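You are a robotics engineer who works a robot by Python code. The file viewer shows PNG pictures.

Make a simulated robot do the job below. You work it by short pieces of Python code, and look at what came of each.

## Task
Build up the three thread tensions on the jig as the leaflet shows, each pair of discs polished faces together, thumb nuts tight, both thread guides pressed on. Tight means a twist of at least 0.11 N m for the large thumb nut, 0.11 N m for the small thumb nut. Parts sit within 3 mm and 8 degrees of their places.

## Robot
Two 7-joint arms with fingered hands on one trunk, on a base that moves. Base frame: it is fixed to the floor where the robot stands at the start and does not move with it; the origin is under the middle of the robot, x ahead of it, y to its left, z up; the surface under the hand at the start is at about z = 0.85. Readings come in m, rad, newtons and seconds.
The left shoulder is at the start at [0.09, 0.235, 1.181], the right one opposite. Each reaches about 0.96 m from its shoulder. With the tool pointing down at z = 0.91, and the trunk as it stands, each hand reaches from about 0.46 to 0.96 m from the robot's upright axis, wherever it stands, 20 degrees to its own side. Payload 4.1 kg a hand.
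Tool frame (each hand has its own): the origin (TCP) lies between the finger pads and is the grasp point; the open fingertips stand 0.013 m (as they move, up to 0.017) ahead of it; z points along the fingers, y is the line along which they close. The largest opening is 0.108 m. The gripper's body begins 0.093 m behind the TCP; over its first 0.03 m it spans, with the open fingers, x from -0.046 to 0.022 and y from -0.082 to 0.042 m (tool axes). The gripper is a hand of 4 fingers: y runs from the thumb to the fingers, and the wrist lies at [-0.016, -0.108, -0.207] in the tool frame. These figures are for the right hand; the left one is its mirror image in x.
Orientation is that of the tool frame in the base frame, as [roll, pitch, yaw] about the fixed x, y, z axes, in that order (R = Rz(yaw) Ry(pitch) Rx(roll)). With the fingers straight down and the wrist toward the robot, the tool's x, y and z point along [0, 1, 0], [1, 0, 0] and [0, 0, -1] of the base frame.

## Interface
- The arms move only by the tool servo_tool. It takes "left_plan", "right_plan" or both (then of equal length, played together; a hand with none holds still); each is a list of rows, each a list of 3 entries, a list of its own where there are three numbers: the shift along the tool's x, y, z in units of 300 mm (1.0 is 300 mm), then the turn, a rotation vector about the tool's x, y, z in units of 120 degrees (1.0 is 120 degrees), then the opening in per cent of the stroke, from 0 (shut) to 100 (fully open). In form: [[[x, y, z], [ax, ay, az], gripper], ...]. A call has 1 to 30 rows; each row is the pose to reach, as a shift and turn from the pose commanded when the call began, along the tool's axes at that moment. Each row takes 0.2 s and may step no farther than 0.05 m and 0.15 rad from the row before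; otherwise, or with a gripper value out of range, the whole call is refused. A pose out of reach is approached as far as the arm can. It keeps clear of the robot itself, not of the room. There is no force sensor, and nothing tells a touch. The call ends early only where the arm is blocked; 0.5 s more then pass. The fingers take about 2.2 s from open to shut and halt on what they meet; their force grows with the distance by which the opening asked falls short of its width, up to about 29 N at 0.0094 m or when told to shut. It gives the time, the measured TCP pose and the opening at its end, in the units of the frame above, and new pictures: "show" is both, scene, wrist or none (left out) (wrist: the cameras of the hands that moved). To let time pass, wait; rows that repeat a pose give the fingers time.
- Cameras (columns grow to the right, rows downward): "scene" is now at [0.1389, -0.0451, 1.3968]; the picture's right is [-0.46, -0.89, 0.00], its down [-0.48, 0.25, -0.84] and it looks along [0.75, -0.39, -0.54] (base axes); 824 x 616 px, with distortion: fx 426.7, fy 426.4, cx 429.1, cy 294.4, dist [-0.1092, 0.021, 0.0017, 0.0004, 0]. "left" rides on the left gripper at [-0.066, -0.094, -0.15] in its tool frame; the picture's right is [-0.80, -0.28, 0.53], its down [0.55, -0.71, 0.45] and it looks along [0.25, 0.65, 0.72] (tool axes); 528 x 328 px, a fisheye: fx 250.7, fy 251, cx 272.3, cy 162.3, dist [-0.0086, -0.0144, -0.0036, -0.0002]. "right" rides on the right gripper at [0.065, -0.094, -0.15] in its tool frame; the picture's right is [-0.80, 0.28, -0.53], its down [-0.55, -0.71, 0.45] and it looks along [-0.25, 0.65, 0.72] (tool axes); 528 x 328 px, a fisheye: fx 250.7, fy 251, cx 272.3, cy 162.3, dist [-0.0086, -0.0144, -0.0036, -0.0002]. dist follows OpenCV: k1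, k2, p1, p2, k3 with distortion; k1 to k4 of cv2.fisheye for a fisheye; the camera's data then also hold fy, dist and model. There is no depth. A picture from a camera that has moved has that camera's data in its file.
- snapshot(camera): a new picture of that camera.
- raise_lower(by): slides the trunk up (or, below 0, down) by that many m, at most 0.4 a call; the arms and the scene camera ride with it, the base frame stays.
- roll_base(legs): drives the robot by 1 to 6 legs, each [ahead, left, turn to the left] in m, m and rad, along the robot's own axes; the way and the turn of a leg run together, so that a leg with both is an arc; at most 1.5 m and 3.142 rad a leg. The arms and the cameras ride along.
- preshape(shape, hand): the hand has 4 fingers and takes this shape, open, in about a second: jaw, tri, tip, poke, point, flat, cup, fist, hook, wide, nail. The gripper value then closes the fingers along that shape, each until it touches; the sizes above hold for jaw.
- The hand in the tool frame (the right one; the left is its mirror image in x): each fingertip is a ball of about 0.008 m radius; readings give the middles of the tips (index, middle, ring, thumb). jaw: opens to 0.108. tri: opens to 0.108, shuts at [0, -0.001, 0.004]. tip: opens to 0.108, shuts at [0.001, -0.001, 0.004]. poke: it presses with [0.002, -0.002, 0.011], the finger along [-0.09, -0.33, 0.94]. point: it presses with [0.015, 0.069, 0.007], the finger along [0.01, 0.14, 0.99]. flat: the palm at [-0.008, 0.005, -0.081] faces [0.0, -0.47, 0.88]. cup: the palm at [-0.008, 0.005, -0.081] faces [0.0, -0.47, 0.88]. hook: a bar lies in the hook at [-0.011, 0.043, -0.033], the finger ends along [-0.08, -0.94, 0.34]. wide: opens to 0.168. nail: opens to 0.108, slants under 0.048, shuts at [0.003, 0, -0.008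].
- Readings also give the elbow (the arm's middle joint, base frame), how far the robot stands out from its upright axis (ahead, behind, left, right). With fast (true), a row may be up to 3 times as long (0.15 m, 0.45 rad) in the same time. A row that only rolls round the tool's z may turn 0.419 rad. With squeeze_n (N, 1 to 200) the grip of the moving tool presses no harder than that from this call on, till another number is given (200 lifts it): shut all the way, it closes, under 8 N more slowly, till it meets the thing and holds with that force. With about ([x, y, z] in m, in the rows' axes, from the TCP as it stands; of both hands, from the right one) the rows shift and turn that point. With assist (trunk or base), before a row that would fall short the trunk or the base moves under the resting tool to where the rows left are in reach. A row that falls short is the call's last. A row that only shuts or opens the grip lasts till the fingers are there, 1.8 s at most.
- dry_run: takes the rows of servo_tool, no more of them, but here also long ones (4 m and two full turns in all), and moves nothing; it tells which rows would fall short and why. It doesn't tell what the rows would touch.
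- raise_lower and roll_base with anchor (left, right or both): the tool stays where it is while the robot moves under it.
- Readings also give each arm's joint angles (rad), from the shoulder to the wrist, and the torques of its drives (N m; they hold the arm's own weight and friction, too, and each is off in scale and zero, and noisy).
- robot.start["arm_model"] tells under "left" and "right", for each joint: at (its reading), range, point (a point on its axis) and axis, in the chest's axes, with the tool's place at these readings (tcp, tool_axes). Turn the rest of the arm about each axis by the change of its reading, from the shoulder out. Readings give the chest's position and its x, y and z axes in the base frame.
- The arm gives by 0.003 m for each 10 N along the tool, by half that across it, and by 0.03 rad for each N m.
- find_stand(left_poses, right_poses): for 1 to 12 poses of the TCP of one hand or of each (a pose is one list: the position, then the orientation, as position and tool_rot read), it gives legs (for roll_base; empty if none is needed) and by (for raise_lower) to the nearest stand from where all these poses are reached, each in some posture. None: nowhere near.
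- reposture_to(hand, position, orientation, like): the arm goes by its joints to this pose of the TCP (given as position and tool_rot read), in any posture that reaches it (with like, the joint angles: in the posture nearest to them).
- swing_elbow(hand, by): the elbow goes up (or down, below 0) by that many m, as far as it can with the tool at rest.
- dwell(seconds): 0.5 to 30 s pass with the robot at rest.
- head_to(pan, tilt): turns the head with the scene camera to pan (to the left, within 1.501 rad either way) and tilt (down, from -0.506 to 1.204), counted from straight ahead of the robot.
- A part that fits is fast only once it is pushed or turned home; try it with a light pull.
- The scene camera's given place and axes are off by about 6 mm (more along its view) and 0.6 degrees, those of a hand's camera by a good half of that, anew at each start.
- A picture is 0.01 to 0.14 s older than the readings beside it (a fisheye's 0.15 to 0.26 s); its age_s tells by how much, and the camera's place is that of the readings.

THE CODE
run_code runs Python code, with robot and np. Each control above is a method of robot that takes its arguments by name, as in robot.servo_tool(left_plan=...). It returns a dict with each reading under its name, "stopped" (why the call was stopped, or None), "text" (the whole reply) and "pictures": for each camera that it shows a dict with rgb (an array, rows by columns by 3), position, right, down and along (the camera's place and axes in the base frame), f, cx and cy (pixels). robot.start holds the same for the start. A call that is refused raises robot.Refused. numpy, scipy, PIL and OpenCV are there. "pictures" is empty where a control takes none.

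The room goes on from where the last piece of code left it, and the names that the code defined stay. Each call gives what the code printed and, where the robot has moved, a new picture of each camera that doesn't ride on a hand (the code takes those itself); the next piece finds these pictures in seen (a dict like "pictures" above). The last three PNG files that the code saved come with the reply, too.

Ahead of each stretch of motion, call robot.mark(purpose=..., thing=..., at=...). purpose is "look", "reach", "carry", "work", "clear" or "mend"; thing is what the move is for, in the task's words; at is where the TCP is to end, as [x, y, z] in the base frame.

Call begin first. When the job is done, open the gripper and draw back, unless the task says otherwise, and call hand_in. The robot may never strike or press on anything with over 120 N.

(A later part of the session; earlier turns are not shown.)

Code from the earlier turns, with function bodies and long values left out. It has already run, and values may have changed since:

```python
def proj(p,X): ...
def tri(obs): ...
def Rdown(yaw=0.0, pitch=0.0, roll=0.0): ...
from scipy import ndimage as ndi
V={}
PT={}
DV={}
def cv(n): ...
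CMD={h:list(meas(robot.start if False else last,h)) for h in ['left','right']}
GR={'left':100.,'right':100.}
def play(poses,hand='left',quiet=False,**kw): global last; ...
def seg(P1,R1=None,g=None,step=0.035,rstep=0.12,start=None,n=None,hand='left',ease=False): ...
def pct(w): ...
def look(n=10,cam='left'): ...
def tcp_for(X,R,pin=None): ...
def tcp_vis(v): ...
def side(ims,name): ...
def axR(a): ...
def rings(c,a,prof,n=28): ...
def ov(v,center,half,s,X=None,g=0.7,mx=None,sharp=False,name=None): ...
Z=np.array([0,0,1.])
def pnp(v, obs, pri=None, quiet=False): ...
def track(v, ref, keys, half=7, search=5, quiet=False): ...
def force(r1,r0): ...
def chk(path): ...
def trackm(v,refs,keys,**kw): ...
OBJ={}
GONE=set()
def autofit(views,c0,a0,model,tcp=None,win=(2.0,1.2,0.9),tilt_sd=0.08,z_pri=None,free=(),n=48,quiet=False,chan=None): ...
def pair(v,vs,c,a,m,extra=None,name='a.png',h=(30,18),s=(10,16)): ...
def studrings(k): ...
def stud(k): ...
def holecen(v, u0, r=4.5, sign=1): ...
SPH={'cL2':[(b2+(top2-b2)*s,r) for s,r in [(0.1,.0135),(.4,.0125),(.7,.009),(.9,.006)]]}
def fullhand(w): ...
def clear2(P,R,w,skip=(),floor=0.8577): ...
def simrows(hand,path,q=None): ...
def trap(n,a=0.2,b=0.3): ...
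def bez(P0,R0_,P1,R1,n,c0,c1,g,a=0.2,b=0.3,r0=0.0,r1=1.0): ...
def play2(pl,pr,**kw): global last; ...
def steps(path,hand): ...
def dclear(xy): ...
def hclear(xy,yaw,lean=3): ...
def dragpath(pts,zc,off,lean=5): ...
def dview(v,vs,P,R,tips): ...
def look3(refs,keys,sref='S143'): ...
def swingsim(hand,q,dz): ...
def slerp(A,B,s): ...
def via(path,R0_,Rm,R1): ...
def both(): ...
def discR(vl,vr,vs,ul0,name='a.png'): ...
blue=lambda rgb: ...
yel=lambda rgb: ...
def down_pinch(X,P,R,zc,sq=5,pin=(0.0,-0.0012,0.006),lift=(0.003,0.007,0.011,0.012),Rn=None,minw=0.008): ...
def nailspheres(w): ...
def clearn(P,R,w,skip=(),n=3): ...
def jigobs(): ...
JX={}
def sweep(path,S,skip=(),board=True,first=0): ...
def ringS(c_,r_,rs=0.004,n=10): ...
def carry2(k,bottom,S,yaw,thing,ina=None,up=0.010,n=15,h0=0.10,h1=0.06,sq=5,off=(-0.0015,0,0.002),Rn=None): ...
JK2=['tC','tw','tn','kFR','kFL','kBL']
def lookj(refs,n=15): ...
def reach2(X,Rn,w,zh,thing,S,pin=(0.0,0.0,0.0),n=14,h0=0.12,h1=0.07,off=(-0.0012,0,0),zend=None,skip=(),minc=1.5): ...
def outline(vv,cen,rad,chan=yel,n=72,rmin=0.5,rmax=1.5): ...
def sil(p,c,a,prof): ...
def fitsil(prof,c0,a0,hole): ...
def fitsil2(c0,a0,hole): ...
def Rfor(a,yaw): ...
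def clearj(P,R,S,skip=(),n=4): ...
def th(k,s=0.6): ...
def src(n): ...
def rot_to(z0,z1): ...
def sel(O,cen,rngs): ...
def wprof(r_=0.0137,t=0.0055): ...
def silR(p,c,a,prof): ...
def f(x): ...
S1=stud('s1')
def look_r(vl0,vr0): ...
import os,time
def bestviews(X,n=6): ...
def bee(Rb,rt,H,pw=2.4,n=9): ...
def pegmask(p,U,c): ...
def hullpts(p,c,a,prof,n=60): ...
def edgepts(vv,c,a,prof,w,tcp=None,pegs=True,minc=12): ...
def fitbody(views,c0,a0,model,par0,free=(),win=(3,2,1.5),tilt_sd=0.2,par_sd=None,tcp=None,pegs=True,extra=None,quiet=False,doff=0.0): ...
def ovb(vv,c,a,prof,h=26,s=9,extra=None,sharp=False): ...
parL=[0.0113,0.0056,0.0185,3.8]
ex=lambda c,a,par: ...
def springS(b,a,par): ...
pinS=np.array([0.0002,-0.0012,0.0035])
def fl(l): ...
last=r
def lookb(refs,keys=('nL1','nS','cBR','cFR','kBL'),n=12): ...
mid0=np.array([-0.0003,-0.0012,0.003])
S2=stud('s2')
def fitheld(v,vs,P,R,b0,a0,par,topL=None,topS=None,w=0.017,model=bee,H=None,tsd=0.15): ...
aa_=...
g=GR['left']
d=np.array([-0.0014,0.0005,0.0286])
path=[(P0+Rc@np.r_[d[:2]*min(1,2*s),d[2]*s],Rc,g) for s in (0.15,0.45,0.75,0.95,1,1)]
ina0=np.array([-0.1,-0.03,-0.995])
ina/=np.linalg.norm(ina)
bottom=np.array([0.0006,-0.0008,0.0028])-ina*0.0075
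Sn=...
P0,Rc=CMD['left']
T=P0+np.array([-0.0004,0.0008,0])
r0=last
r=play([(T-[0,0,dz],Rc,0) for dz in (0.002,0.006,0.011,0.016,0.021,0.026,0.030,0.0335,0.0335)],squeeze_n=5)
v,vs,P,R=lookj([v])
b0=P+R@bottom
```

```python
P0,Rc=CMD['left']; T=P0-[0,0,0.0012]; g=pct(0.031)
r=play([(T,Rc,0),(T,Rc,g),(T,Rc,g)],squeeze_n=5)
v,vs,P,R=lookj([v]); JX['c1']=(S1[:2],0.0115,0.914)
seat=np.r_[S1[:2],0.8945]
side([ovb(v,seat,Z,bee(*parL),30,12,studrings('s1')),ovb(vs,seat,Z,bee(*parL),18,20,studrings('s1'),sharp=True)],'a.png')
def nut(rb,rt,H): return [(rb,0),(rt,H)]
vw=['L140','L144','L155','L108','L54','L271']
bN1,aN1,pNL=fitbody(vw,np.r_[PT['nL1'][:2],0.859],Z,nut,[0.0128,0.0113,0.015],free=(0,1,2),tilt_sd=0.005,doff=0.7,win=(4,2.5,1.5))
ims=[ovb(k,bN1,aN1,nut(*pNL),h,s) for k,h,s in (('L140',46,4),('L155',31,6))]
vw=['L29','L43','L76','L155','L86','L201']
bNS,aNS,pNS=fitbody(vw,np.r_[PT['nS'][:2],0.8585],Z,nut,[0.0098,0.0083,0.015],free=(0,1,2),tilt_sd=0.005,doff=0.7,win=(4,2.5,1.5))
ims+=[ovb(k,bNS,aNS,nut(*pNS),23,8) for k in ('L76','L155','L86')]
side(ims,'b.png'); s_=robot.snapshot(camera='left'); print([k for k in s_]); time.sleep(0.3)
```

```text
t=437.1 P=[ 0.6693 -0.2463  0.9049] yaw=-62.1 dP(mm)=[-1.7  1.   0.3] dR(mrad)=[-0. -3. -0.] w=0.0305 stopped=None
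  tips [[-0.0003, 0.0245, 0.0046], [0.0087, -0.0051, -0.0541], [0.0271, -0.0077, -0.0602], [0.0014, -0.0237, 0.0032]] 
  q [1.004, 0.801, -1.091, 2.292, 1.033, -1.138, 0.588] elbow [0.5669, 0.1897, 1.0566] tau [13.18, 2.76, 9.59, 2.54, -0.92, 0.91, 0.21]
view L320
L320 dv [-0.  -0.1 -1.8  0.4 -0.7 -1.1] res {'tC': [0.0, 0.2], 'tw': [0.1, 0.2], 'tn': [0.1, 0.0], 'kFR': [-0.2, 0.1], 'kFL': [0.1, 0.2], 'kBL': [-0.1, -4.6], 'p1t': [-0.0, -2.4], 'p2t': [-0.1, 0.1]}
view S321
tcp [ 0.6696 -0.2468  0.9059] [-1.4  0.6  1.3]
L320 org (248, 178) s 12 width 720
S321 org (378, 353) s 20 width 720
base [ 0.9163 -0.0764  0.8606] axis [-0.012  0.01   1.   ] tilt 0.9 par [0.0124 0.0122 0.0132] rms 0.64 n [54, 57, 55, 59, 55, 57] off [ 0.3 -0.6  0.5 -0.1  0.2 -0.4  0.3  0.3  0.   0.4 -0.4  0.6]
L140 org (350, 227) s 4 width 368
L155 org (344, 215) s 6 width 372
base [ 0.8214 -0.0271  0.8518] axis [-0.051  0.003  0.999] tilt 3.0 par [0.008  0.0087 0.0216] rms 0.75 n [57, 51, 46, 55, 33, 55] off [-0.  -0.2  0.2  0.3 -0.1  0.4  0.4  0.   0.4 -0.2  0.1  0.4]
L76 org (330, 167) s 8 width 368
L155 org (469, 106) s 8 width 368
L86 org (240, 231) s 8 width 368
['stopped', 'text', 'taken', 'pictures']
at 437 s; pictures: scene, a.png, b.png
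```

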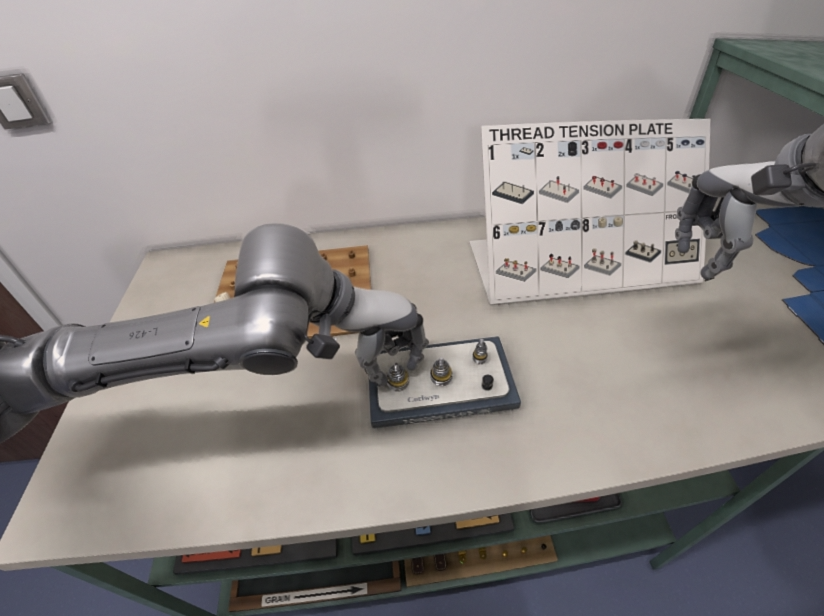

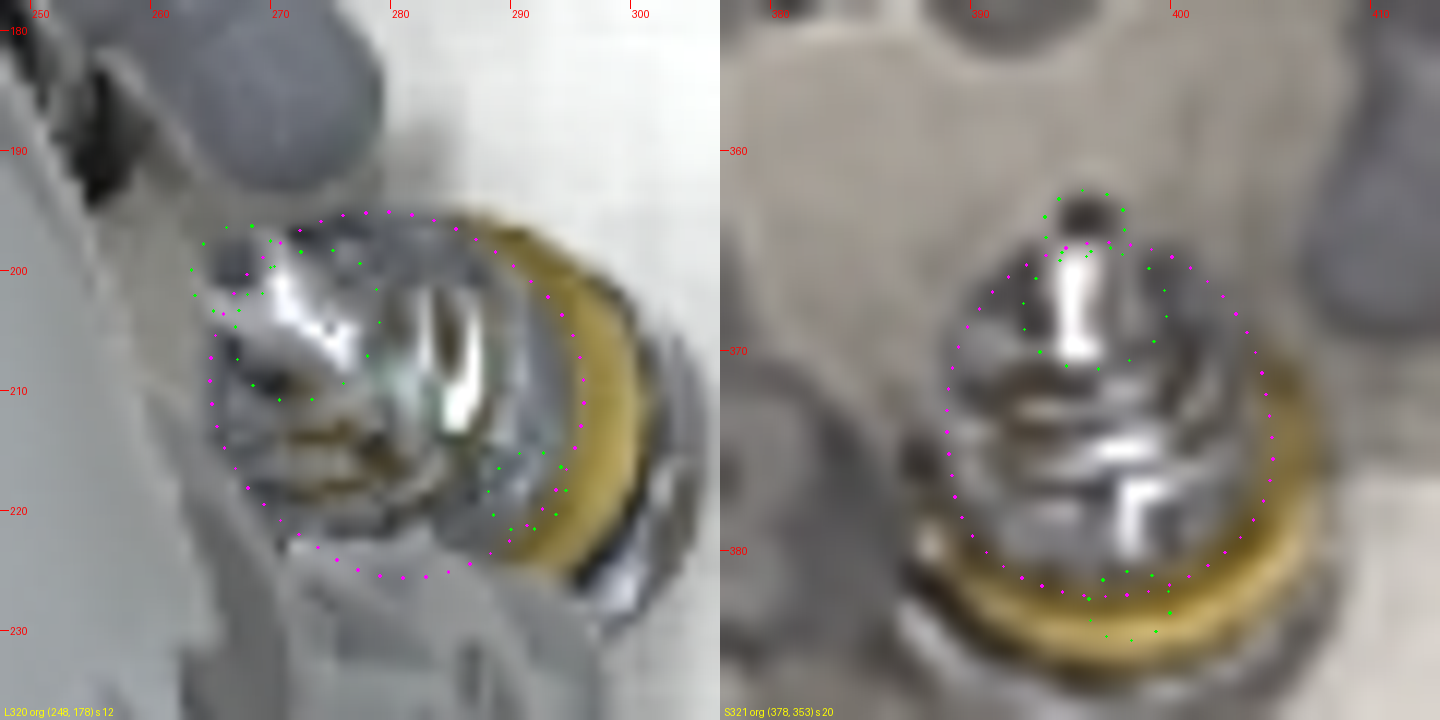

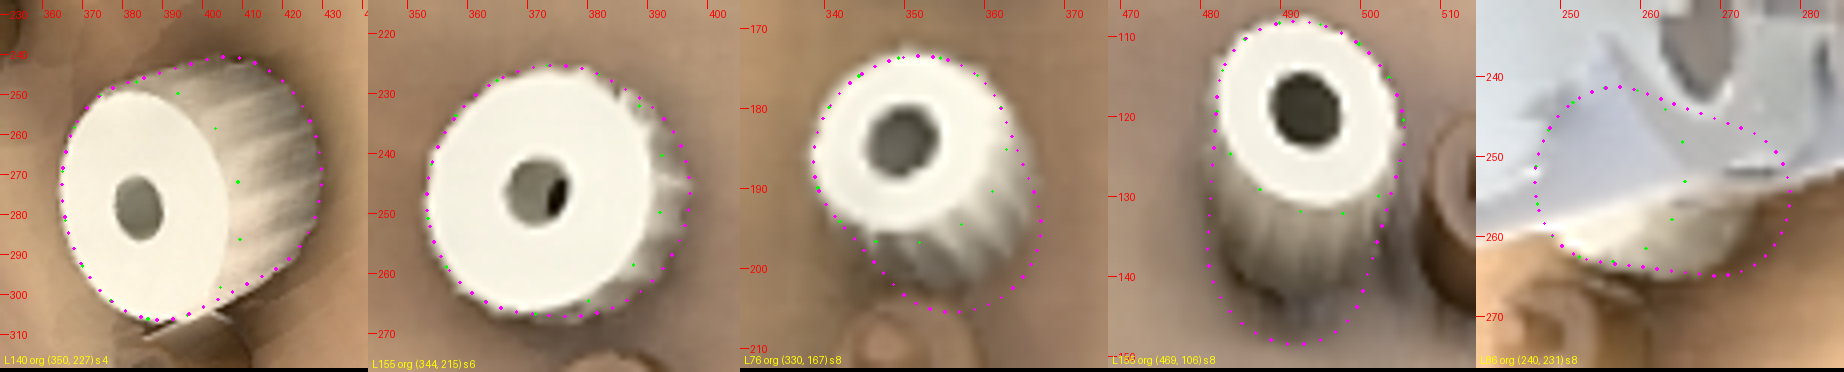

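```python
pNL=[0.0129,0.0118,0.0148]; pNS=[0.0095,0.0084,0.0148]
N1=np.array([0.9167,-0.0763,0.859]); NS=np.array([0.8212,-0.0272,0.8587])
for nm,X,w in (('nL1',N1,0.033),('nS',NS,0.026)):
    for yw in (-90,-75,-60,-47,-35,-20,0,15,30):
        Rn=Rdown(yw); T=np.r_[tcp_for(X,Rn,pinS)[:2],0.8712]; print(nm,yw,fl(clear2(T,Rn,w,skip=(nm,)))[:2])
lims=[(j['range']) for j in robot.start['arm_model']['left']['joints']] if 'joints' in robot.start['arm_model']['left'] else robot.start['arm_model']['left']; print(lims)
for k in ('s1','s2','s3'):
    T=stud(k)+[0,0,0.010]; q=np.array(last['left_joint angles'])
    q0=simrows('left',seg(T,Rdown(-65),n=8))[0]
    for rng in (np.arange(-65,76,10),np.arange(-65,-256,-10)):
        q=q0; out=[]
        for yw in rng:
            res=simrows('left',[(T,Rdown(yw),0)],q); q=res[0]; out.append((int(yw),round(float(res[2]),2),round(float(res[4]),2),round(float(res[1]*1000),0)))
        print(k,out[2::2] ,q.round(2))
```

```text
nL1 -90 [('peg22', 4.2), ('pin22', 8.2)]
nL1 -75 [('peg23', 4.2), ('pin23', 4.8)]
nL1 -60 [('peg23', 3.6), ('pin23', 4.0)]
nL1 -47 [('peg23', 6.7), ('peg12', 7.5)]
nL1 -35 [('peg12', 3.3), ('pin12', 3.5)]
nL1 -20 [('pin12', -0.5), ('peg12', 1.0)]
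nL1 0 [('peg22', 3.2), ('peg12', 4.4)]
nL1 15 [('peg22', -2.6), ('pin22', 1.4)]
nL1 30 [('peg22', -8.0), ('pin22', -4.2)]
nS -90 [('pin01', -8.0), ('peg01', -7.8)]
nS -75 [('peg01', -7.8), ('pin01', -5.6)]
nS -60 [('peg01', -4.7), ('pin01', -0.7)]
nS -47 [('peg01', -0.6), ('pin01', 3.4)]
nS -35 [('peg01', 3.1), ('pin01', 7.1)]
nS -20 [('peg01', 7.4), ('pin01', 11.4)]
nS 0 [('peg01', 12.5), ('floor', 16.5)]
nS 15 [('peg01', 11.1), ('pin01', 15.1)]
nS 30 [('peg01', 6.8), ('pin01', 10.8)]
{'at': [1.15279, 0.78278, -0.47141, 2.04465, 0.95906, -1.99334, 1.03585], 'range': [[-1.15192, 2.96706], [-0.40143, 2.56563], [-2.56563, 2.56563], [0.03491, 2.51327], [-2.86234, 2.86234], [-2.00713, 2.00713], [-3.00197, 3.00197]], 'point': [[0.0656, 0.1668, 0.0004], [0.0854, 0.2366, 0.0127], [0.1785, 0.2997, -0.0107], [0.4131, 0.428, -0.047], [0.4566, 0.352, 0.02], [0.5284, 0.2094, 0.1907], [0.5618, 0.2094, 0.1469]], 'axis': [[0.0011, -0.9556, -0.2946], [0.4026, -0.2693, 0.8749], [-0.8103, -0.5495, 0.2038], [0.1966, -0.5824, -0.7888], [-0.1215, 0.7838, -0.609], [-0.6836, -0.5109, -0.5212], [-0.6065, 0.0004, 0.7951]], 'slides': [False, False, False, False, False, False, False], 'tcp': [0.6379, 0.193, -0.0156], 'tool_axes': [[-0.0007, 1.0, -0.0011], [1.0, 0.0007, 0.0059], [0.0059, -0.0011, -1.0]]}
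s1 [(-45, 0.12, 1.05, 0.0), (-25, 0.1, 1.04, 0.0), (-5, 0.06, 1.02, 0.0), (15, 0.02, 1.09, 32.0), (35, 0.02, 1.17, 10.0), (55, 0.02, 1.21, 3.0), (75, 0.02, 1.22, 83.0)] [ 1.63  0.42 -1.49  2.05  1.63 -1.98  2.98]
s1 [(-85, 0.27, 1.1, 0.0), (-105, 0.4, 1.12, 0.0), (-125, 0.54, 1.12, 0.0), (-145, 0.55, 1.12, 0.0), (-165, 0.35, 1.13, 0.0), (-185, 0.17, 1.13, 0.0), (-205, 0.02, 1.14, 0.0), (-225, 0.02, 1.17, 6.0), (-245, 0.02, 1.2, 3.0)] [ 1.61  0.39 -1.42  1.85  1.88 -1.99 -2.65]
s2 [(-45, 0.22, 1.05, 0.0), (-25, 0.22, 1.03, 0.0), (-5, 0.03, 1.02, 0.0), (15, 0.02, 1.09, 34.0), (35, 0.02, 1.17, 10.0), (55, 0.02, 1.21, 3.0), (75, 0.02, 1.22, 77.0)] [ 1.68  0.27 -1.49  1.87  1.66 -1.97  2.98]
s2 [(-85, 0.35, 1.09, 0.0), (-105, 0.48, 1.11, 0.0), (-125, 0.63, 1.12, 0.0), (-145, 0.57, 1.12, 0.0), (-165, 0.36, 1.13, 0.0), (-185, 0.17, 1.13, 0.0), (-205, 0.02, 1.14, 0.0), (-225, 0.02, 1.17, 7.0), (-245, 0.02, 1.2, 3.0)] [ 1.66  0.23 -1.43  1.66  1.9  -1.99 -2.67]
s3 [(-45, 0.41, 1.05, 0.0), (-25, 0.35, 1.04, 0.0), (-5, 0.09, 1.03, 0.0), (15, 0.02, 1.06, 36.0), (35, 0.02, 1.15, 19.0), (55, 0.02, 1.19, 6.0), (75, 0.02, 1.21, 39.0)] [ 1.7   0.11 -1.48  1.59  1.61 -1.99  2.98]
s3 [(-85, 0.54, 1.09, 0.0), (-105, 0.67, 1.11, 0.0), (-125, 0.75, 1.12, 0.0), (-145, 0.53, 1.12, 0.0), (-165, 0.32, 1.13, 0.0), (-185, 0.12, 1.14, 0.0), (-205, 0.02, 1.15, 7.0), (-225, 0.02, 1.19, 10.0), (-245, 0.02, 1.21, 3.0)] [ 1.72  0.06 -1.46  1.35  1.89 -1.99 -2.82]
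at 437 s; pictures: none, as the robot has not moved
```

```python
Rn=Rdown(-50); TN=np.r_[tcp_for(N1,Rn,pinS)[:2],0.8712]; H=np.r_[TN[:2]+[0.0015,-0.0004],0.895]
P0,Rc=CMD['left']; g=pct(0.033)
path=[(P0+[0,0,dz],Rc,GR['left']) for dz in (0.005,0.016)]
path+=bez(path[-1][0],Rc,H,Rn,13,np.array([0,0,0.08]),np.array([0,0,0.06]),g,a=0.12,b=0.35,r0=0.07,r1=0.92); path+=[path[-1]]
res=simrows('left',path); sw=sweep(path,fullhand(0.032),first=1,skip=('c1',)); print(np.round(res[1:5],2),sw,steps(path,'left'))
assert chk(path) and steps(path,'left')[0]<0.05 and res[4]>0.98 and sw[0][1]>2
robot.mark(purpose='reach',thing='large thumb nut',at=TN.tolist())
r=play(path)
v,vs,P,R,tips=lookb(['L277','L279','L155','L205','L199'])
MN=[(0.0118,0,'all'),(0.0033,0,'all',('left',))]
c,a,m=autofit([v],N1+[0,0,0.0148],Z,MN,(P,R),tilt_sd=0.01,z_pri=(0.8738,0.0002),free=[(0,0),(1,0)])
print('in hand',(R.T@(c-P)*1000).round(1))
pair(v,vs,c,a,m,tips,h=(40,20),s=(10,16)); time.sleep(0.3)
```

```text
[0.   0.23 0.95 1.06] [('d1', 9.2), ('w1', 9.7), ('nL1', 11.1), ('s1', 11.4)] (0.034, 0.027)
16 every row is in reach
t=440.5 P=[ 0.9174 -0.076   0.8959] yaw=-50.1 dP(mm)=[-1.4  1.7  0.9] dR(mrad)=[-0. -0. -2.] w=0.0312 stopped=None
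  tips [[-0.0003, 0.0245, 0.0046], [0.0086, -0.0044, -0.0503], [0.0271, -0.0077, -0.0602], [0.0023, -0.0247, 0.0035]] 
  q [1.072, 0.874, -0.995, 1.587, 1.353, -0.963, -0.014] elbow [0.5697, 0.2051, 1.0964] tau [16.21, 6.44, 11.6, 1.98, -0.64, 1.11, 0.15]
view L322
L322 dv [-0.9 -0.6  0.8  0.2 -0.6 -1. ] res {'nL1': [-0.4, 0.0], 'nS': [0.1, 0.0], 'cFR': [3.9, -0.6], 'kBL': [-0.7, 0.6], 'cBR': [0.1, -0.0]}
view S323
tcp [ 0.9159 -0.0776  0.8979] [-2.9  0.1  2.9]
fit [ 0.9167 -0.0766  0.8738] tilt [ 0.1 -0.3] rms 0.2 sd [0.1 0.1 0.2 0.5 0.6] n {('L322', 0): 36, ('L322', 1): 12} model [[11.9, 0.0], [3.2, 0.0]]
in hand [ 1.3 -0.4 24.1]
L322 org (250, 177) s 10 width 800
S323 org (279, 260) s 16 width 640
at 441 s; pictures: scene, a.png
```

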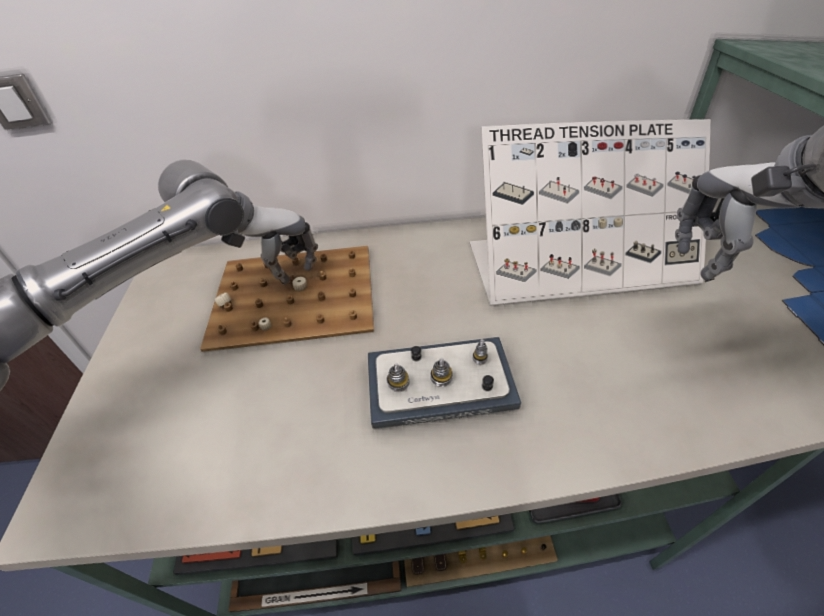

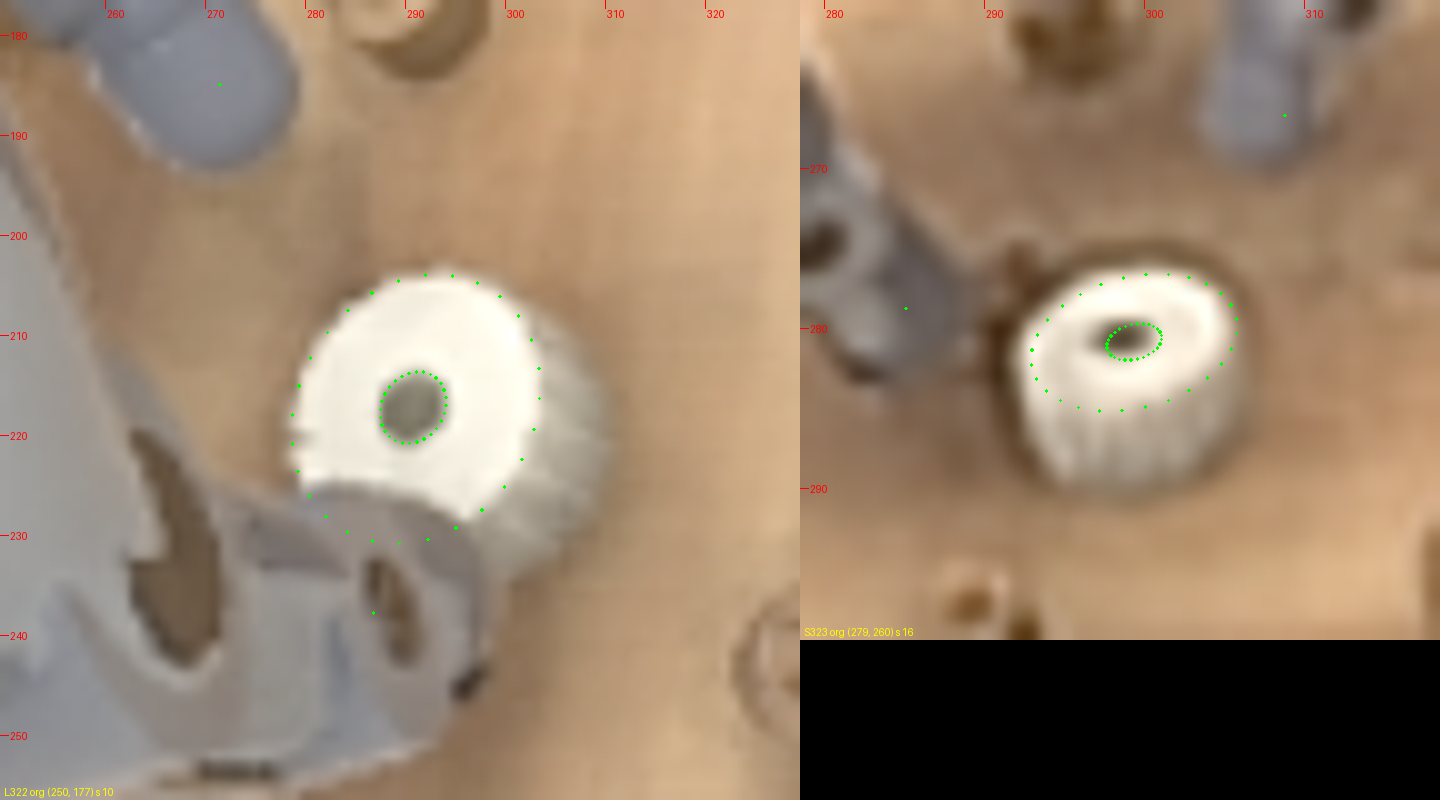

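```python
r=down_pinch(c,P,R,0.8712,sq=7,pin=(0.0001,-0.0009,-0.0015),lift=(0.003,0.009,0.016),minw=0.012)
v,vs,P,R,tips=lookb([v],keys=('nS','cBR','kBL'))
MN=[(0.0119,0,'all'),(0.0032,0,'all',('left',))]
c,a,m=autofit([v,vs],P+R@np.array([0,-0.001,-0.002]),Z,MN+[(0.0128,-0.0146,'near')],(P,R),tilt_sd=0.05,win=(2,1.2,0.9))
print('in hand',(R.T@(c-P)*1000).round(1),R.T@a)
pair(v,vs,c,a,m,tips,h=(32,20),s=(11,16)); time.sleep(0.3)
```

```text
t=443.0 P=[ 0.9191 -0.0762  0.872 ] yaw=-50.1 dP(mm)=[-1.1  1.3  0.8] dR(mrad)=[-0. -0. -2.] w=0.0217 stopped=None
  tips [[-0.0004, 0.0175, 0.0039], [0.0096, -0.0037, -0.0571], [0.0277, -0.0087, -0.0664], [0.0012, -0.0187, 0.0027]] 
  q [1.042, 0.855, -1.004, 1.564, 1.33, -0.935, -0.03] elbow [0.5686, 0.2064, 1.0846] tau [16.58, 6.74, 11.12, 2.13, -0.69, 1.03, 0.13]
t=444.2 P=[ 0.9183 -0.0767  0.8891] yaw=-50.1 dP(mm)=[-1.9  0.8  1.9] dR(mrad)=[-0. -0. -2.] w=0.0226 stopped=None
  tips [[-0.0004, 0.0175, 0.0039], [0.0092, -0.0031, -0.063], [0.0273, -0.005, -0.0712], [0.0012, -0.0187, 0.0027]] 
  q [1.061, 0.866, -0.993, 1.576, 1.344, -0.958, -0.021] elbow [0.5677, 0.2063, 1.0923] tau [16.38, 7.58, 12.15, 1.27, -0.65, 0.97, 0.18]
view L324
L324 dv [-1.4 -0.6  0.2 -0.2 -0.7  0.7] res {'nS': [0.1, -0.1], 'cBR': [-0.3, 0.0], 'kBL': [0.0, 0.1]}
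view S325
tcp [ 0.9173 -0.0776  0.8893] [-2.9 -0.1  2.1]
fit [ 0.9157 -0.0783  0.8921] tilt [-0.7 -2.4] rms 0.33 sd [0.2 0.1 0.3 0.6 0.8] n {('L324', 0): 25, ('L324', 1): 11, ('L324', 2): 12, ('S325', 0): 24, ('S325', 2): 12} model 
in hand [-1.7 -0.5 -2.8] [-0.0358  0.0299 -0.9989]
L324 org (245, 173) s 11 width 704
S325 org (278, 253) s 16 width 640
at 444 s; pictures: scene, a.png
```

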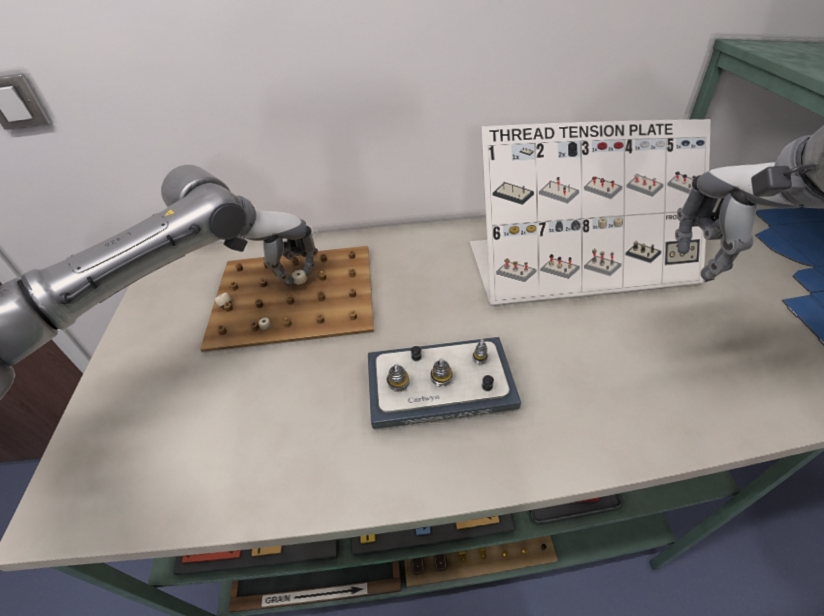

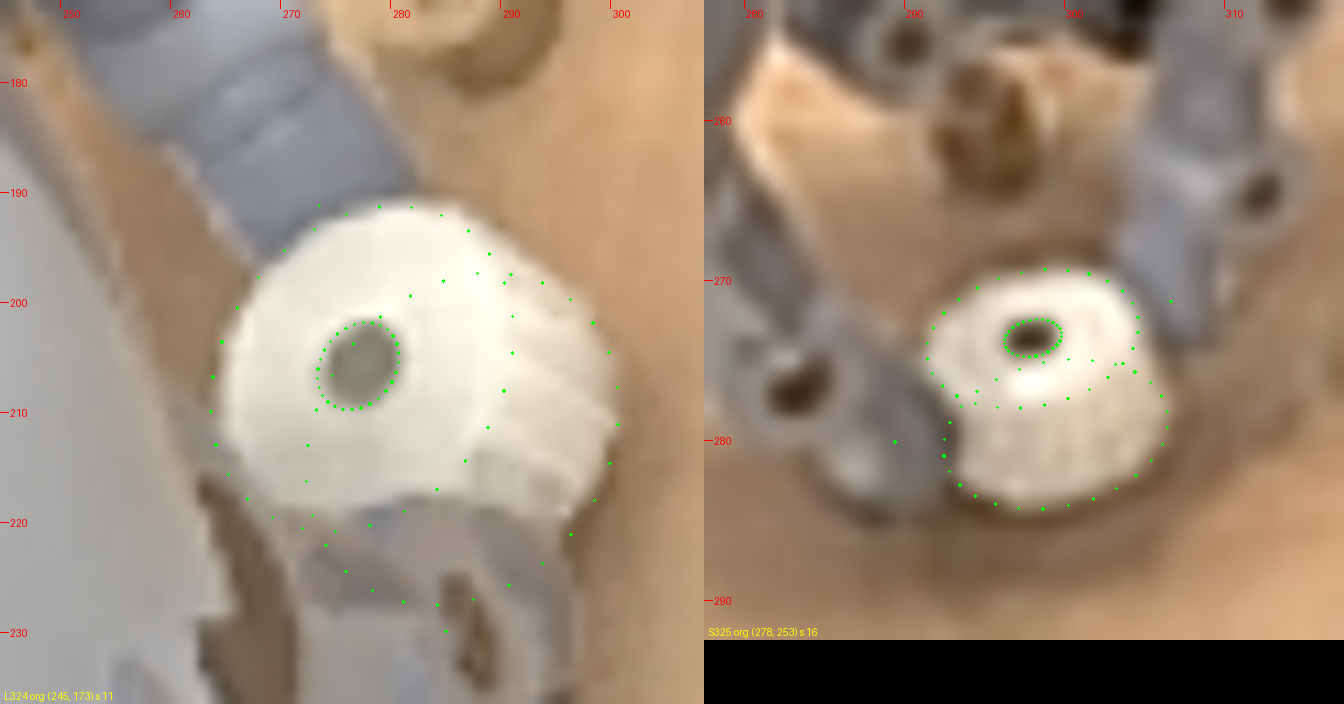

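```python
GONE.add('nL1'); OBJ.pop('nL1',None)
inh=R.T@(c-P); ina=R.T@a; ina=ina*0.6+np.array([0,0,-1])*0.4; ina/=np.linalg.norm(ina); bottom=inh-ina*0.0148
Sn=np.r_[fullhand(0.021),ringS(bottom-[0,0,0.003],0.013,0.003,14),[[*(bottom-[0,0,0.003]),0.003]]]
r=carry2('s2',bottom,Sn,-52,'large thumb nut onto middle stud',ina=ina,up=0.006,n=14,h0=0.09,h1=0.055,sq=7,off=(-0.0018,0.0006,0.0018))
v,vs,P,R=lookj(['L306','L310','L316','L235','L211'])
MN3=MN+[(0.0128,-0.0146,'near')]
c,a,m=autofit([v,vs],P+R@inh,R@ina,MN3,(P,R),tilt_sd=0.04,win=(1.5,1.0,0.8))
print((c-a*0.0148-S2)*1000,'in hand',(R.T@(c-P)*1000).round(1),R.T@a)
pair(v,vs,c,a,m,studrings('s2'),h=(32,20),s=(11,17)); time.sleep(0.3)
```

```text
[('s2', 4.0), ('c2', 12.7), ('pin22', 13.9), ('peg22', 17.8)] (0.04, 0.006) [0.   0.23 0.23 1.06]
15 every row is in reach
t=447.3 P=[ 0.6731 -0.3077  0.9399] yaw=-52.0 dP(mm)=[-1.8  0.7  1. ] dR(mrad)=[-5.  6. -0.] w=0.0205 stopped=None
  tips [[0.0001, 0.019, 0.0047], [0.0092, -0.0031, -0.063], [0.0273, -0.005, -0.0712], [0.0007, -0.018, 0.0029]] 
  q [1.098, 0.632, -1.134, 2.295, 0.81, -1.319, 0.909] elbow [0.603, 0.1273, 1.0607] tau [13.73, 1.86, 9.85, 2.16, -1.13, 0.85, 0.13]
view L326
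L326 dv [-0.1  1.2  2.7 -0.1  0.1  0.3] res {'tC': [-0.0, -0.1], 'tw': [-0.1, -0.1], 'tn': [-0.1, 0.2], 'kFR': [0.2, -0.1], 'kBL': [0.1, 0.2], 'p2t': [-0.1, -0.1]}
view S327
tcp [ 0.6727 -0.3077  0.9439] [-2.2  0.8  5. ]
fit [ 0.6762 -0.3105  0.9401] tilt [ 1.9 -0.2] rms 0.3 sd [0.5 0.2 0.7 0.6 0.9] n {('L326', 0): 23, ('L326', 1): 12, ('L326', 2): 11, ('S327', 0): 16, ('S327', 2): 8} model 
[ 4.2377 -1.9739  2.5114] in hand [1.2 4.3 3.9] [-0.0022  0.0423 -0.9991]
L326 org (244, 173) s 11 width 704
S327 org (421, 327) s 17 width 680
at 447 s; pictures: scene, a.png
```

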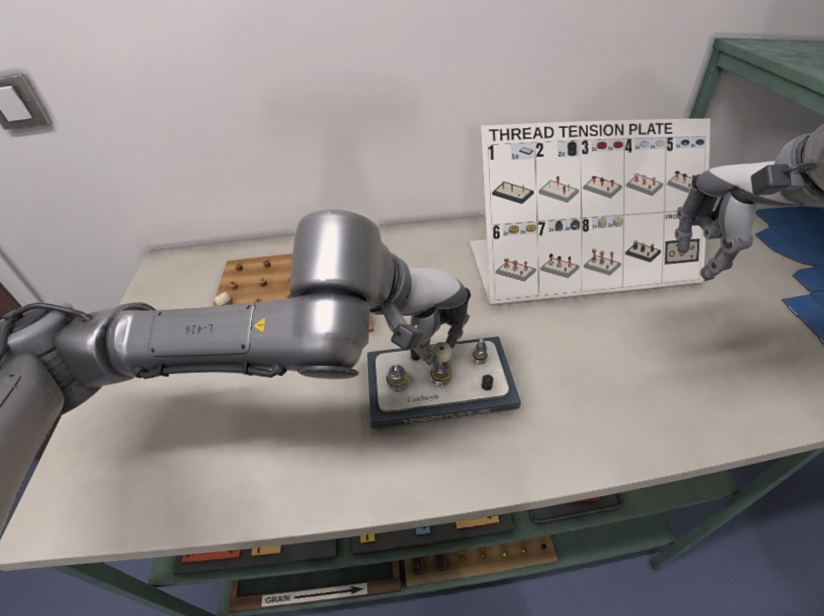

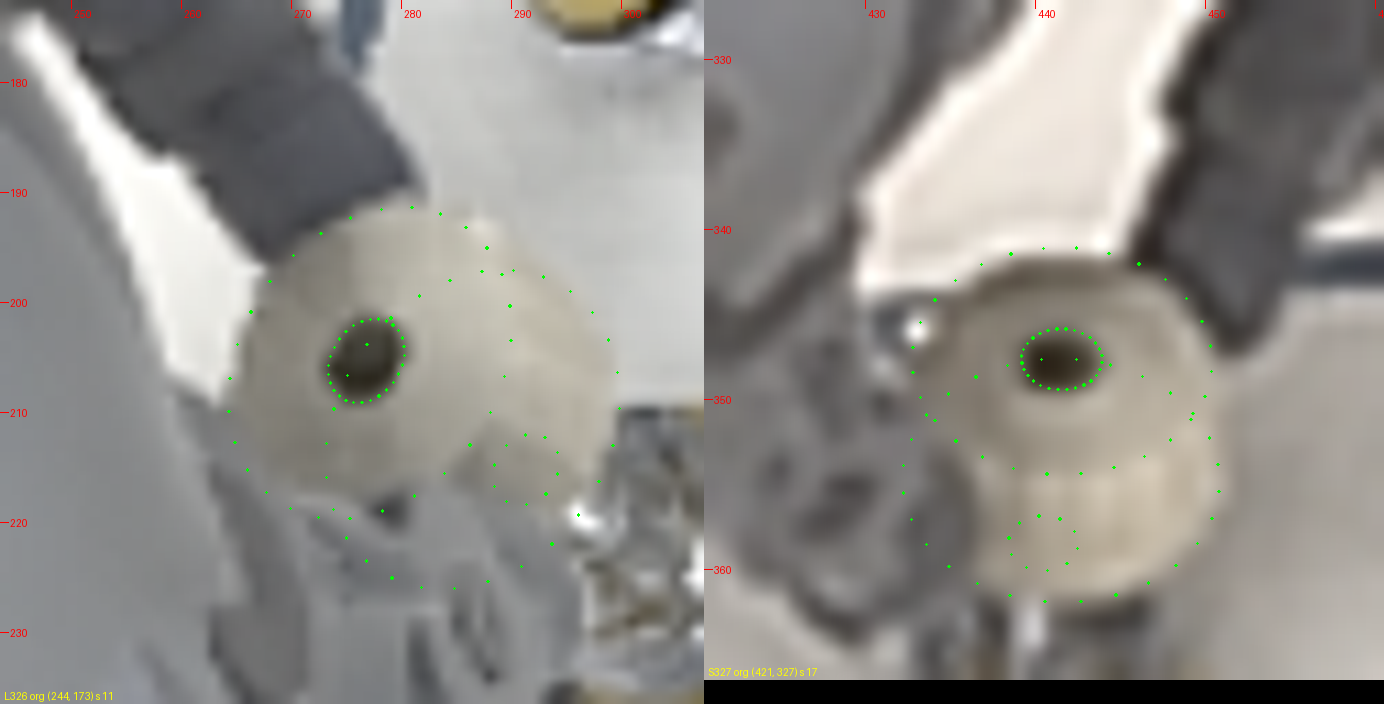

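```python
vr=look(30,'right')
o=trackm(vr,['R258','R261','R191','R197','S143','L90'],JK2+['p1t','p2t'],half=5,search=5); print(o)
pnp(vr,o,pri=np.r_[[.003]*3,[.006]*3])
c0=P+R@inh; a0=R@ina; print((c0-a0*0.0148-S2)*1000, proj(cv(vs),c0),proj(cv(v),c0))
X=np.r_[rings(c0,a0,[(0.0119,0),(0.0128,-0.0148)],16),studrings('s2')[:8],studrings('s3')[:8],[PT[k] for k in JK2]]
side([ov(vr,S2+[0,-0.015,-0.02],(44,44),10,X,sharp=True),ov(vs,c0,20,22,X,sharp=True)],'a.png'); time.sleep(0.3)
```

```text
view R328
{'kFR': array([ 56.4211, 178.4317]), 'kBL': array([28.4096, 79.5942])}
R328 dv [  3.3   4.9 -15.   -6.7   0.5 -11. ] res {'kFR': [-0.3, -0.2], 'kBL': [0.5, 0.3]}
[-0.4367  0.1521  9.2179] [[440.3898 347.5649]] [[277.0318 205.7628]]
R328 org (-6, 76) s 10 width 880
S327 org (420, 327) s 22 width 880
at 447 s; pictures: a.png
```

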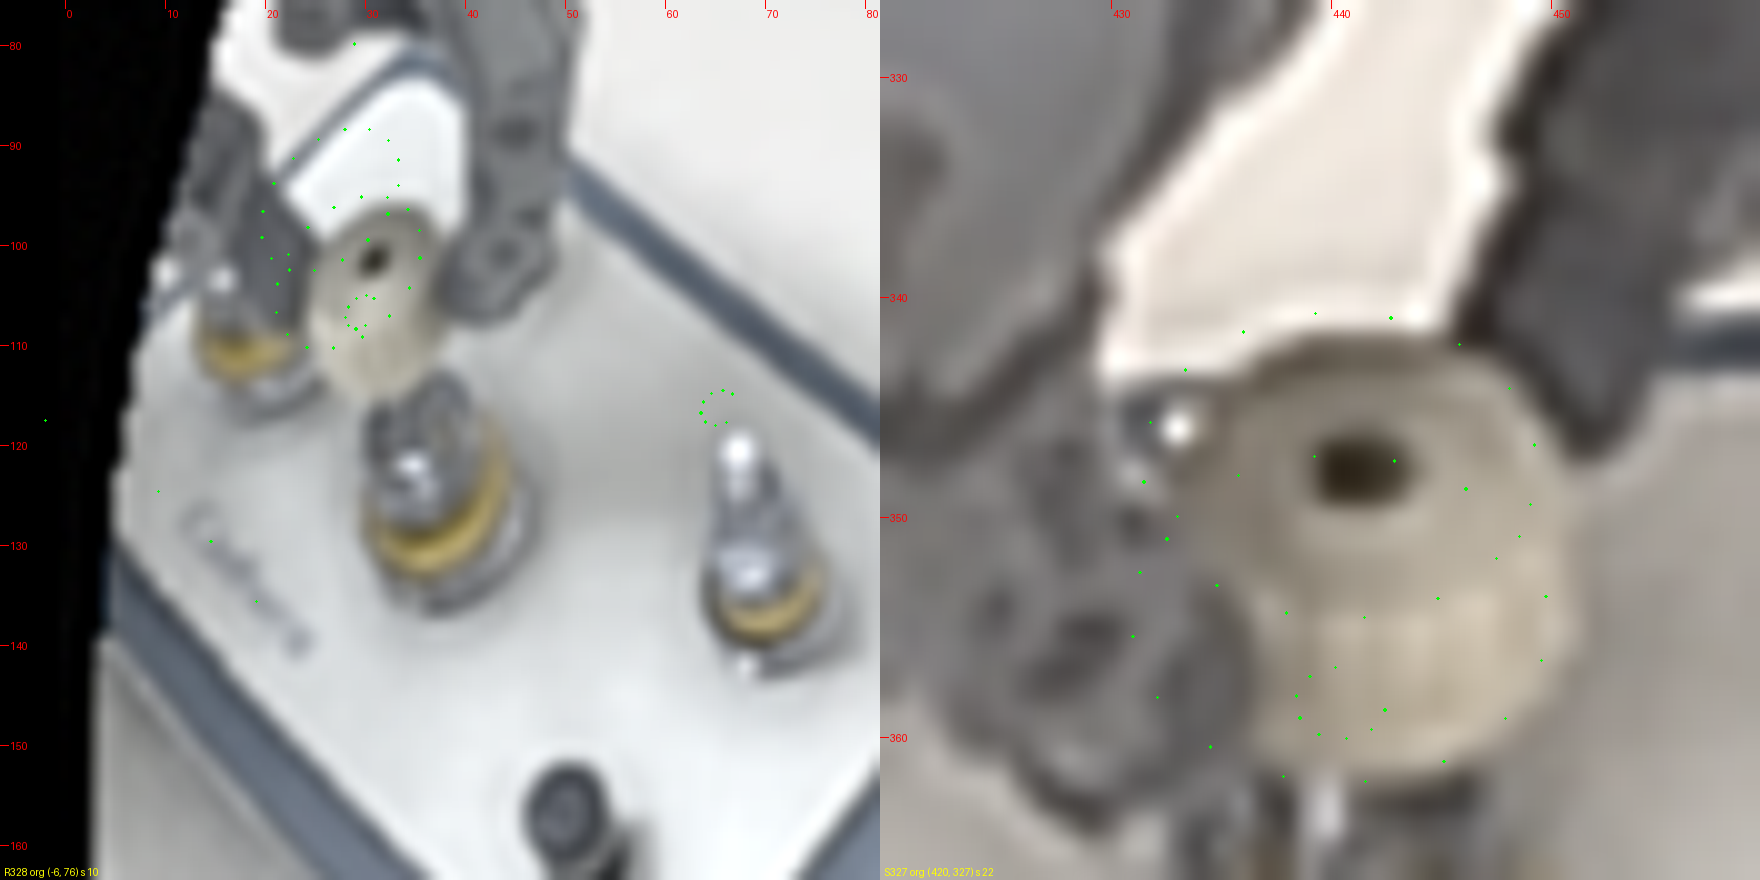

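```python
DV[vr]=np.zeros(6)
def jigmodel():
    X=[rings(np.r_[stud(k)[:2],z],Z,[(r_,0)],16) for k,r_,z in (('s1',0.0137,0.8945),('s2',0.0137,0.8945),('s3',0.0099,0.8964))]
    X+=[rings(np.array([0.6493,-0.3715,0.895]),Z,[(0.006,0)],10),rings(np.array([0.7145,-0.2758,0.895]),Z,[(0.006,0)],10),np.array([stud(k) for k in ('s1','s2','s3')]),np.array([PT[k] for k in JK2+['jFL','jFR','jBR','jBL']])]
    return np.concatenate(X)
ov(vr,(50,140),(52,62),9,np.r_[jigmodel(),[c0]],sharp=True,name='a.png'); print({k:proj(cv(vr),PT[k])[0].round(1).tolist() for k in JK2}); time.sleep(0.3)
```

```text
R328 org (-2, 78) s 9 width 936
{'tC': [13.7, 127.4], 'tw': [18.9, 132.3], 'tn': [23.4, 138.2], 'kFR': [59.4, 179.5], 'kFL': [2.3, 120.3], 'kBL': [32.5, 84.1]}
at 447 s; pictures: a.png
```

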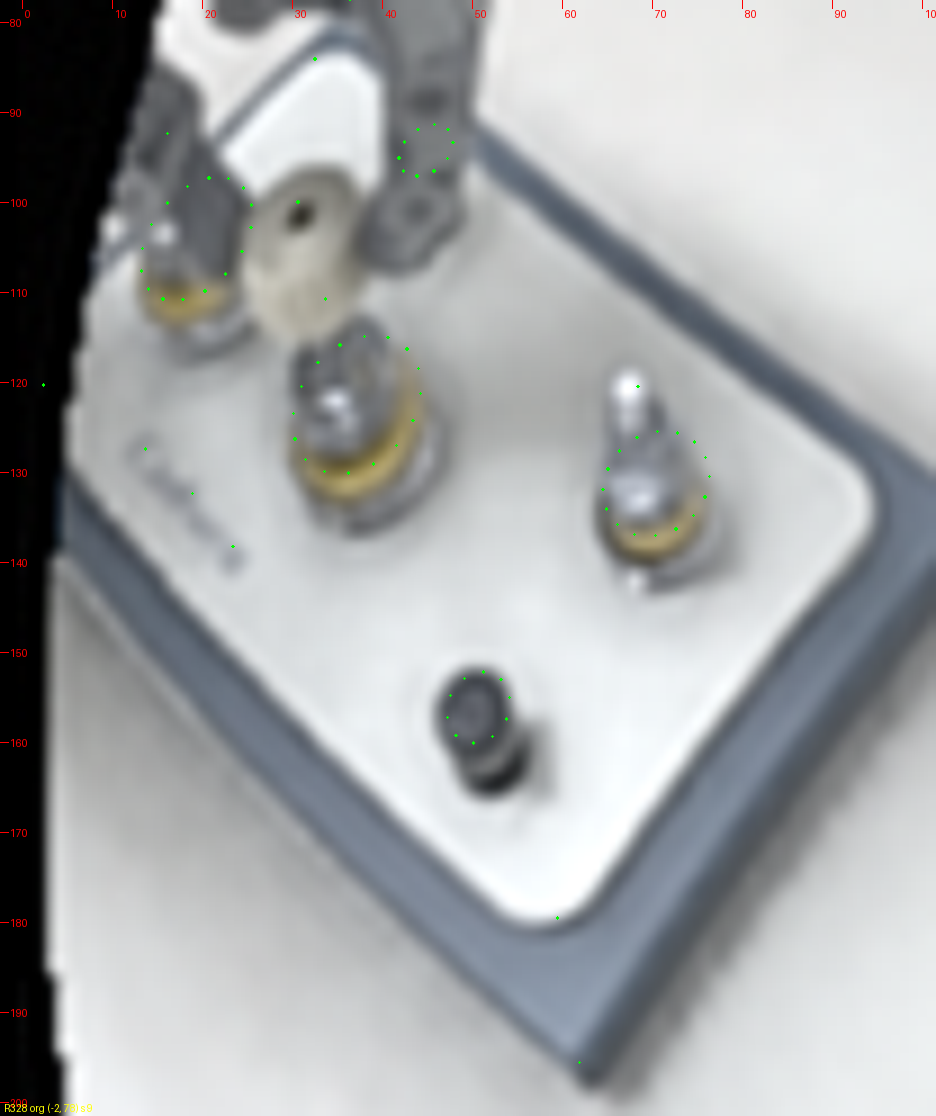

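```python
def blur_ref(ref,sig):
    nm=ref+'_b'; p=dict(V[ref]); p['rgb']=ndi.gaussian_filter(p['rgb'].astype(float),(sig,sig,0)); V[nm]=p; DV[nm]=DV.get(ref); return nm
refsR=[blur_ref(k,1.2) for k in ('L31','L5','L90','L100')]+['R258','S143']
def regR(vr,quiet=False):
    DV[vr]=np.zeros(6); acc={}
    for ref in refsR:
        for k,u_ in track(vr,ref,['tC','tw','tn','kFR','kBL'],4,2).items(): acc.setdefault(k,[]).append(u_)
    o={k:np.median(u_,0) for k,u_ in acc.items()}
    if not quiet: print({k:(len(acc[k]),(o[k]-proj(cv(vr),PT[k])[0]).round(2).tolist()) for k in o})
    return o
o=regR(vr)
PT['g2top']=np.array([0.6494,-0.3715,0.895]); 
ug,_=holecen(vr,(49.8,156.2),4.6,-1); print(ug,proj(cv(vr),PT['g2top']))
pnp(vr,o,pri=np.r_[[.002]*3,[.003]*3])
ul,_=holecen(v,(276.8,205.3),4.5,-1); us,_=holecen(vs,(441.2,347.8),2.6,-1); ur,_=holecen(vr,(30.8,101.5),2.0,-1); print(ul,us,ur)
for ob in ([(cv(v),ul),(cv(vr),ur)],[(cv(vs),us),(cv(vr),ur)],[(cv(v),ul),(cv(vs),us),(cv(vr),ur)]):
    h,e=tri(ob); print((h-S2)*1000,e)
ov(vr,(45,130),(45,45),10,np.r_[jigmodel(),[h]],sharp=True,name='a.png'); time.sleep(0.3)
```

```text
{'tw': (4, [-0.73, 0.56]), 'tn': (4, [-0.63, 0.58]), 'kFR': (4, [-1.23, 0.04]), 'tC': (3, [-0.67, 0.87]), 'kBL': (4, [0.31, 1.38])}
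[ 50.6119 157.2803] [[ 50.6907 156.0291]]
R328 dv [ 0.5 -2.5  2.   1.2 -1.5 -0.2] res {'tw': [0.1, 0.1], 'tn': [-0.0, 0.0], 'kFR': [0.2, 0.3], 'tC': [0.1, -0.2], 'kBL': [-1.0, -0.5]}
[276.646  205.3869] [441.1429 347.7924] [ 31.0264 101.3337]
[ 1.3589 -0.6372 21.9724] [array([0.16, 0.  ]), array([ 0.03, -0.09])]
[ 1.0324 -0.9001 21.9591] [array([-0.07, -0.15]), array([-0.04,  0.16])]
[ 1.225  -0.7692 21.8984] [array([ 0.4 , -0.11]), array([-0.19, -0.22]), array([0.02, 0.05])]
R328 org (0, 85) s 10 width 900
at 447 s; pictures: a.png
```

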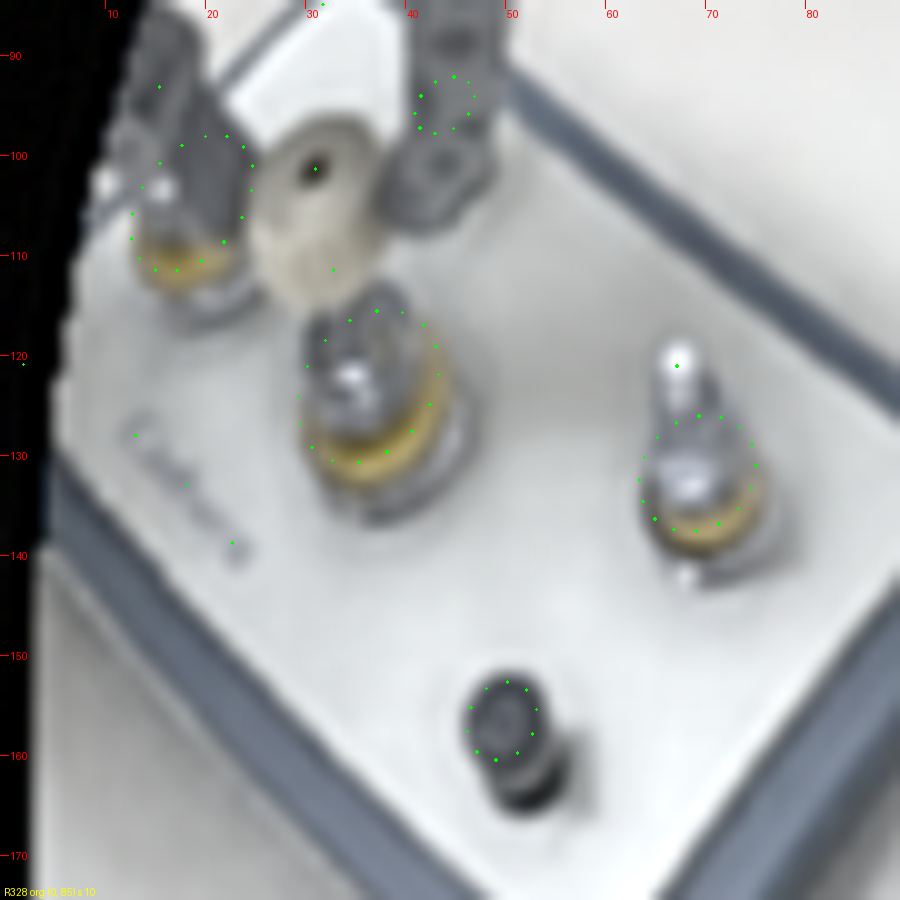

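```python
def nutpos(k,h0,refs,quiet=False,topv=None):
    # top of the nut's bore from all three cameras; h0 is the guess
    v,vs,P,R=lookj(refs); vr=look(20,'right'); DV[vr]=DV['R328'].copy()
    o=track(vr,'R328',['tC','tw','tn','kFR'],4,2)
    if len(o)>=3:
        U=np.array([o[k_]-proj(cv(vr),PT[k_])[0] for k_ in o]); dR_=np.median(U,0)
    else: dR_=np.zeros(2)
    ob=[]; names=[]
    for vv,rad,sh in ((v,4.5,0),(vs,2.6,0),(vr,2.0,dR_)):
        u0=proj(cv(vv),h0)[0]+sh
        I=ndi.gaussian_filter(V[vv]['rgb'].mean(2).astype(float),rad*0.45); x0,y0=np.round(u0).astype(int); s_=3
        W=I[y0-s_:y0+s_+1,x0-s_:x0+s_+1]; j,i=np.unravel_index(W.argmin(),W.shape)
        try: u_,_=holecen(vv,(x0-s_+i,y0-s_+j),rad,-1)
        except Exception: continue
        ob.append((cv(vv),u_-sh)); names.append(vv)
    return v,vs,vr,P,R,ob,dR_
def shownut(v,vs,vr,h,par=pNL,a=Z,name='a.png',sh=0):
    X=np.r_[rings(h,a,[(par[1],0),(par[0],-par[2])],16),[h]]
    side([ov(v,h-[0,0,0.008],(28,28),11,X),ov(vs,h-[0,0,0.012],(18,20),15,X,sharp=True),ov(vr,h-[0,0,0.02],(16,22),14,X,sharp=True)],name); time.sleep(0.3)
P0,Rc=CMD['left']; T=P0+np.array([-0.00095,0.00065,0]); r0=last
r=play([(T-[0,0,dz],Rc,0) for dz in (0.001,0.004,0.007,0.009,0.009)],squeeze_n=7); print(force(r,r0))
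hprev=h; v,vs,vr,P,R,ob,dR_=nutpos('s2',h+[-0.001,0.0007,-0.008],[v])
h,e=tri(ob); print((h-S2)*1000,e,dR_); shownut(v,vs,vr,h)
```

```text
t=448.4 P=[ 0.6727 -0.3078  0.9313] yaw=-52.0 dP(mm)=[-1.2 -0.   1.4] dR(mrad)=[-5.  6. -0.] w=0.0205 stopped=None
  tips [[0.0003, 0.0182, 0.0042], [0.0092, -0.0031, -0.063], [0.0273, -0.005, -0.0712], [0.0, -0.0175, 0.0025]] 
  q [1.08, 0.63, -1.147, 2.292, 0.787, -1.311, 0.904] elbow [0.6001, 0.1251, 1.0517] tau [13.36, 1.29, 9.37, 2.31, -1.02, 0.78, 0.15]
[-0.3 -0.1 -0.7]
view L329
L329 dv [-0.1 -0.5  0.9  0.4 -0.2 -1.2] res {'tC': [-0.1, -0.0], 'tw': [-0.1, 0.1], 'tn': [0.3, -0.1], 'kFR': [0.2, 0.0], 'kBL': [-0.1, -0.1], 'p2t': [-0.0, 0.0]}
view S330
tcp [ 0.6717 -0.3075  0.9342] [-2.3  0.2  4.2]
view R331
[ 0.2315 -0.3084 12.4332] [array([-0.28,  0.11]), array([ 0.05, -0.05]), array([-0.06,  0.17])] [0.0141 0.1112]
L329 org (253, 180) s 11 width 616
S330 org (422, 338) s 15 width 540
R331 org (17, 92) s 14 width 448
at 448 s; pictures: scene, a.png
```

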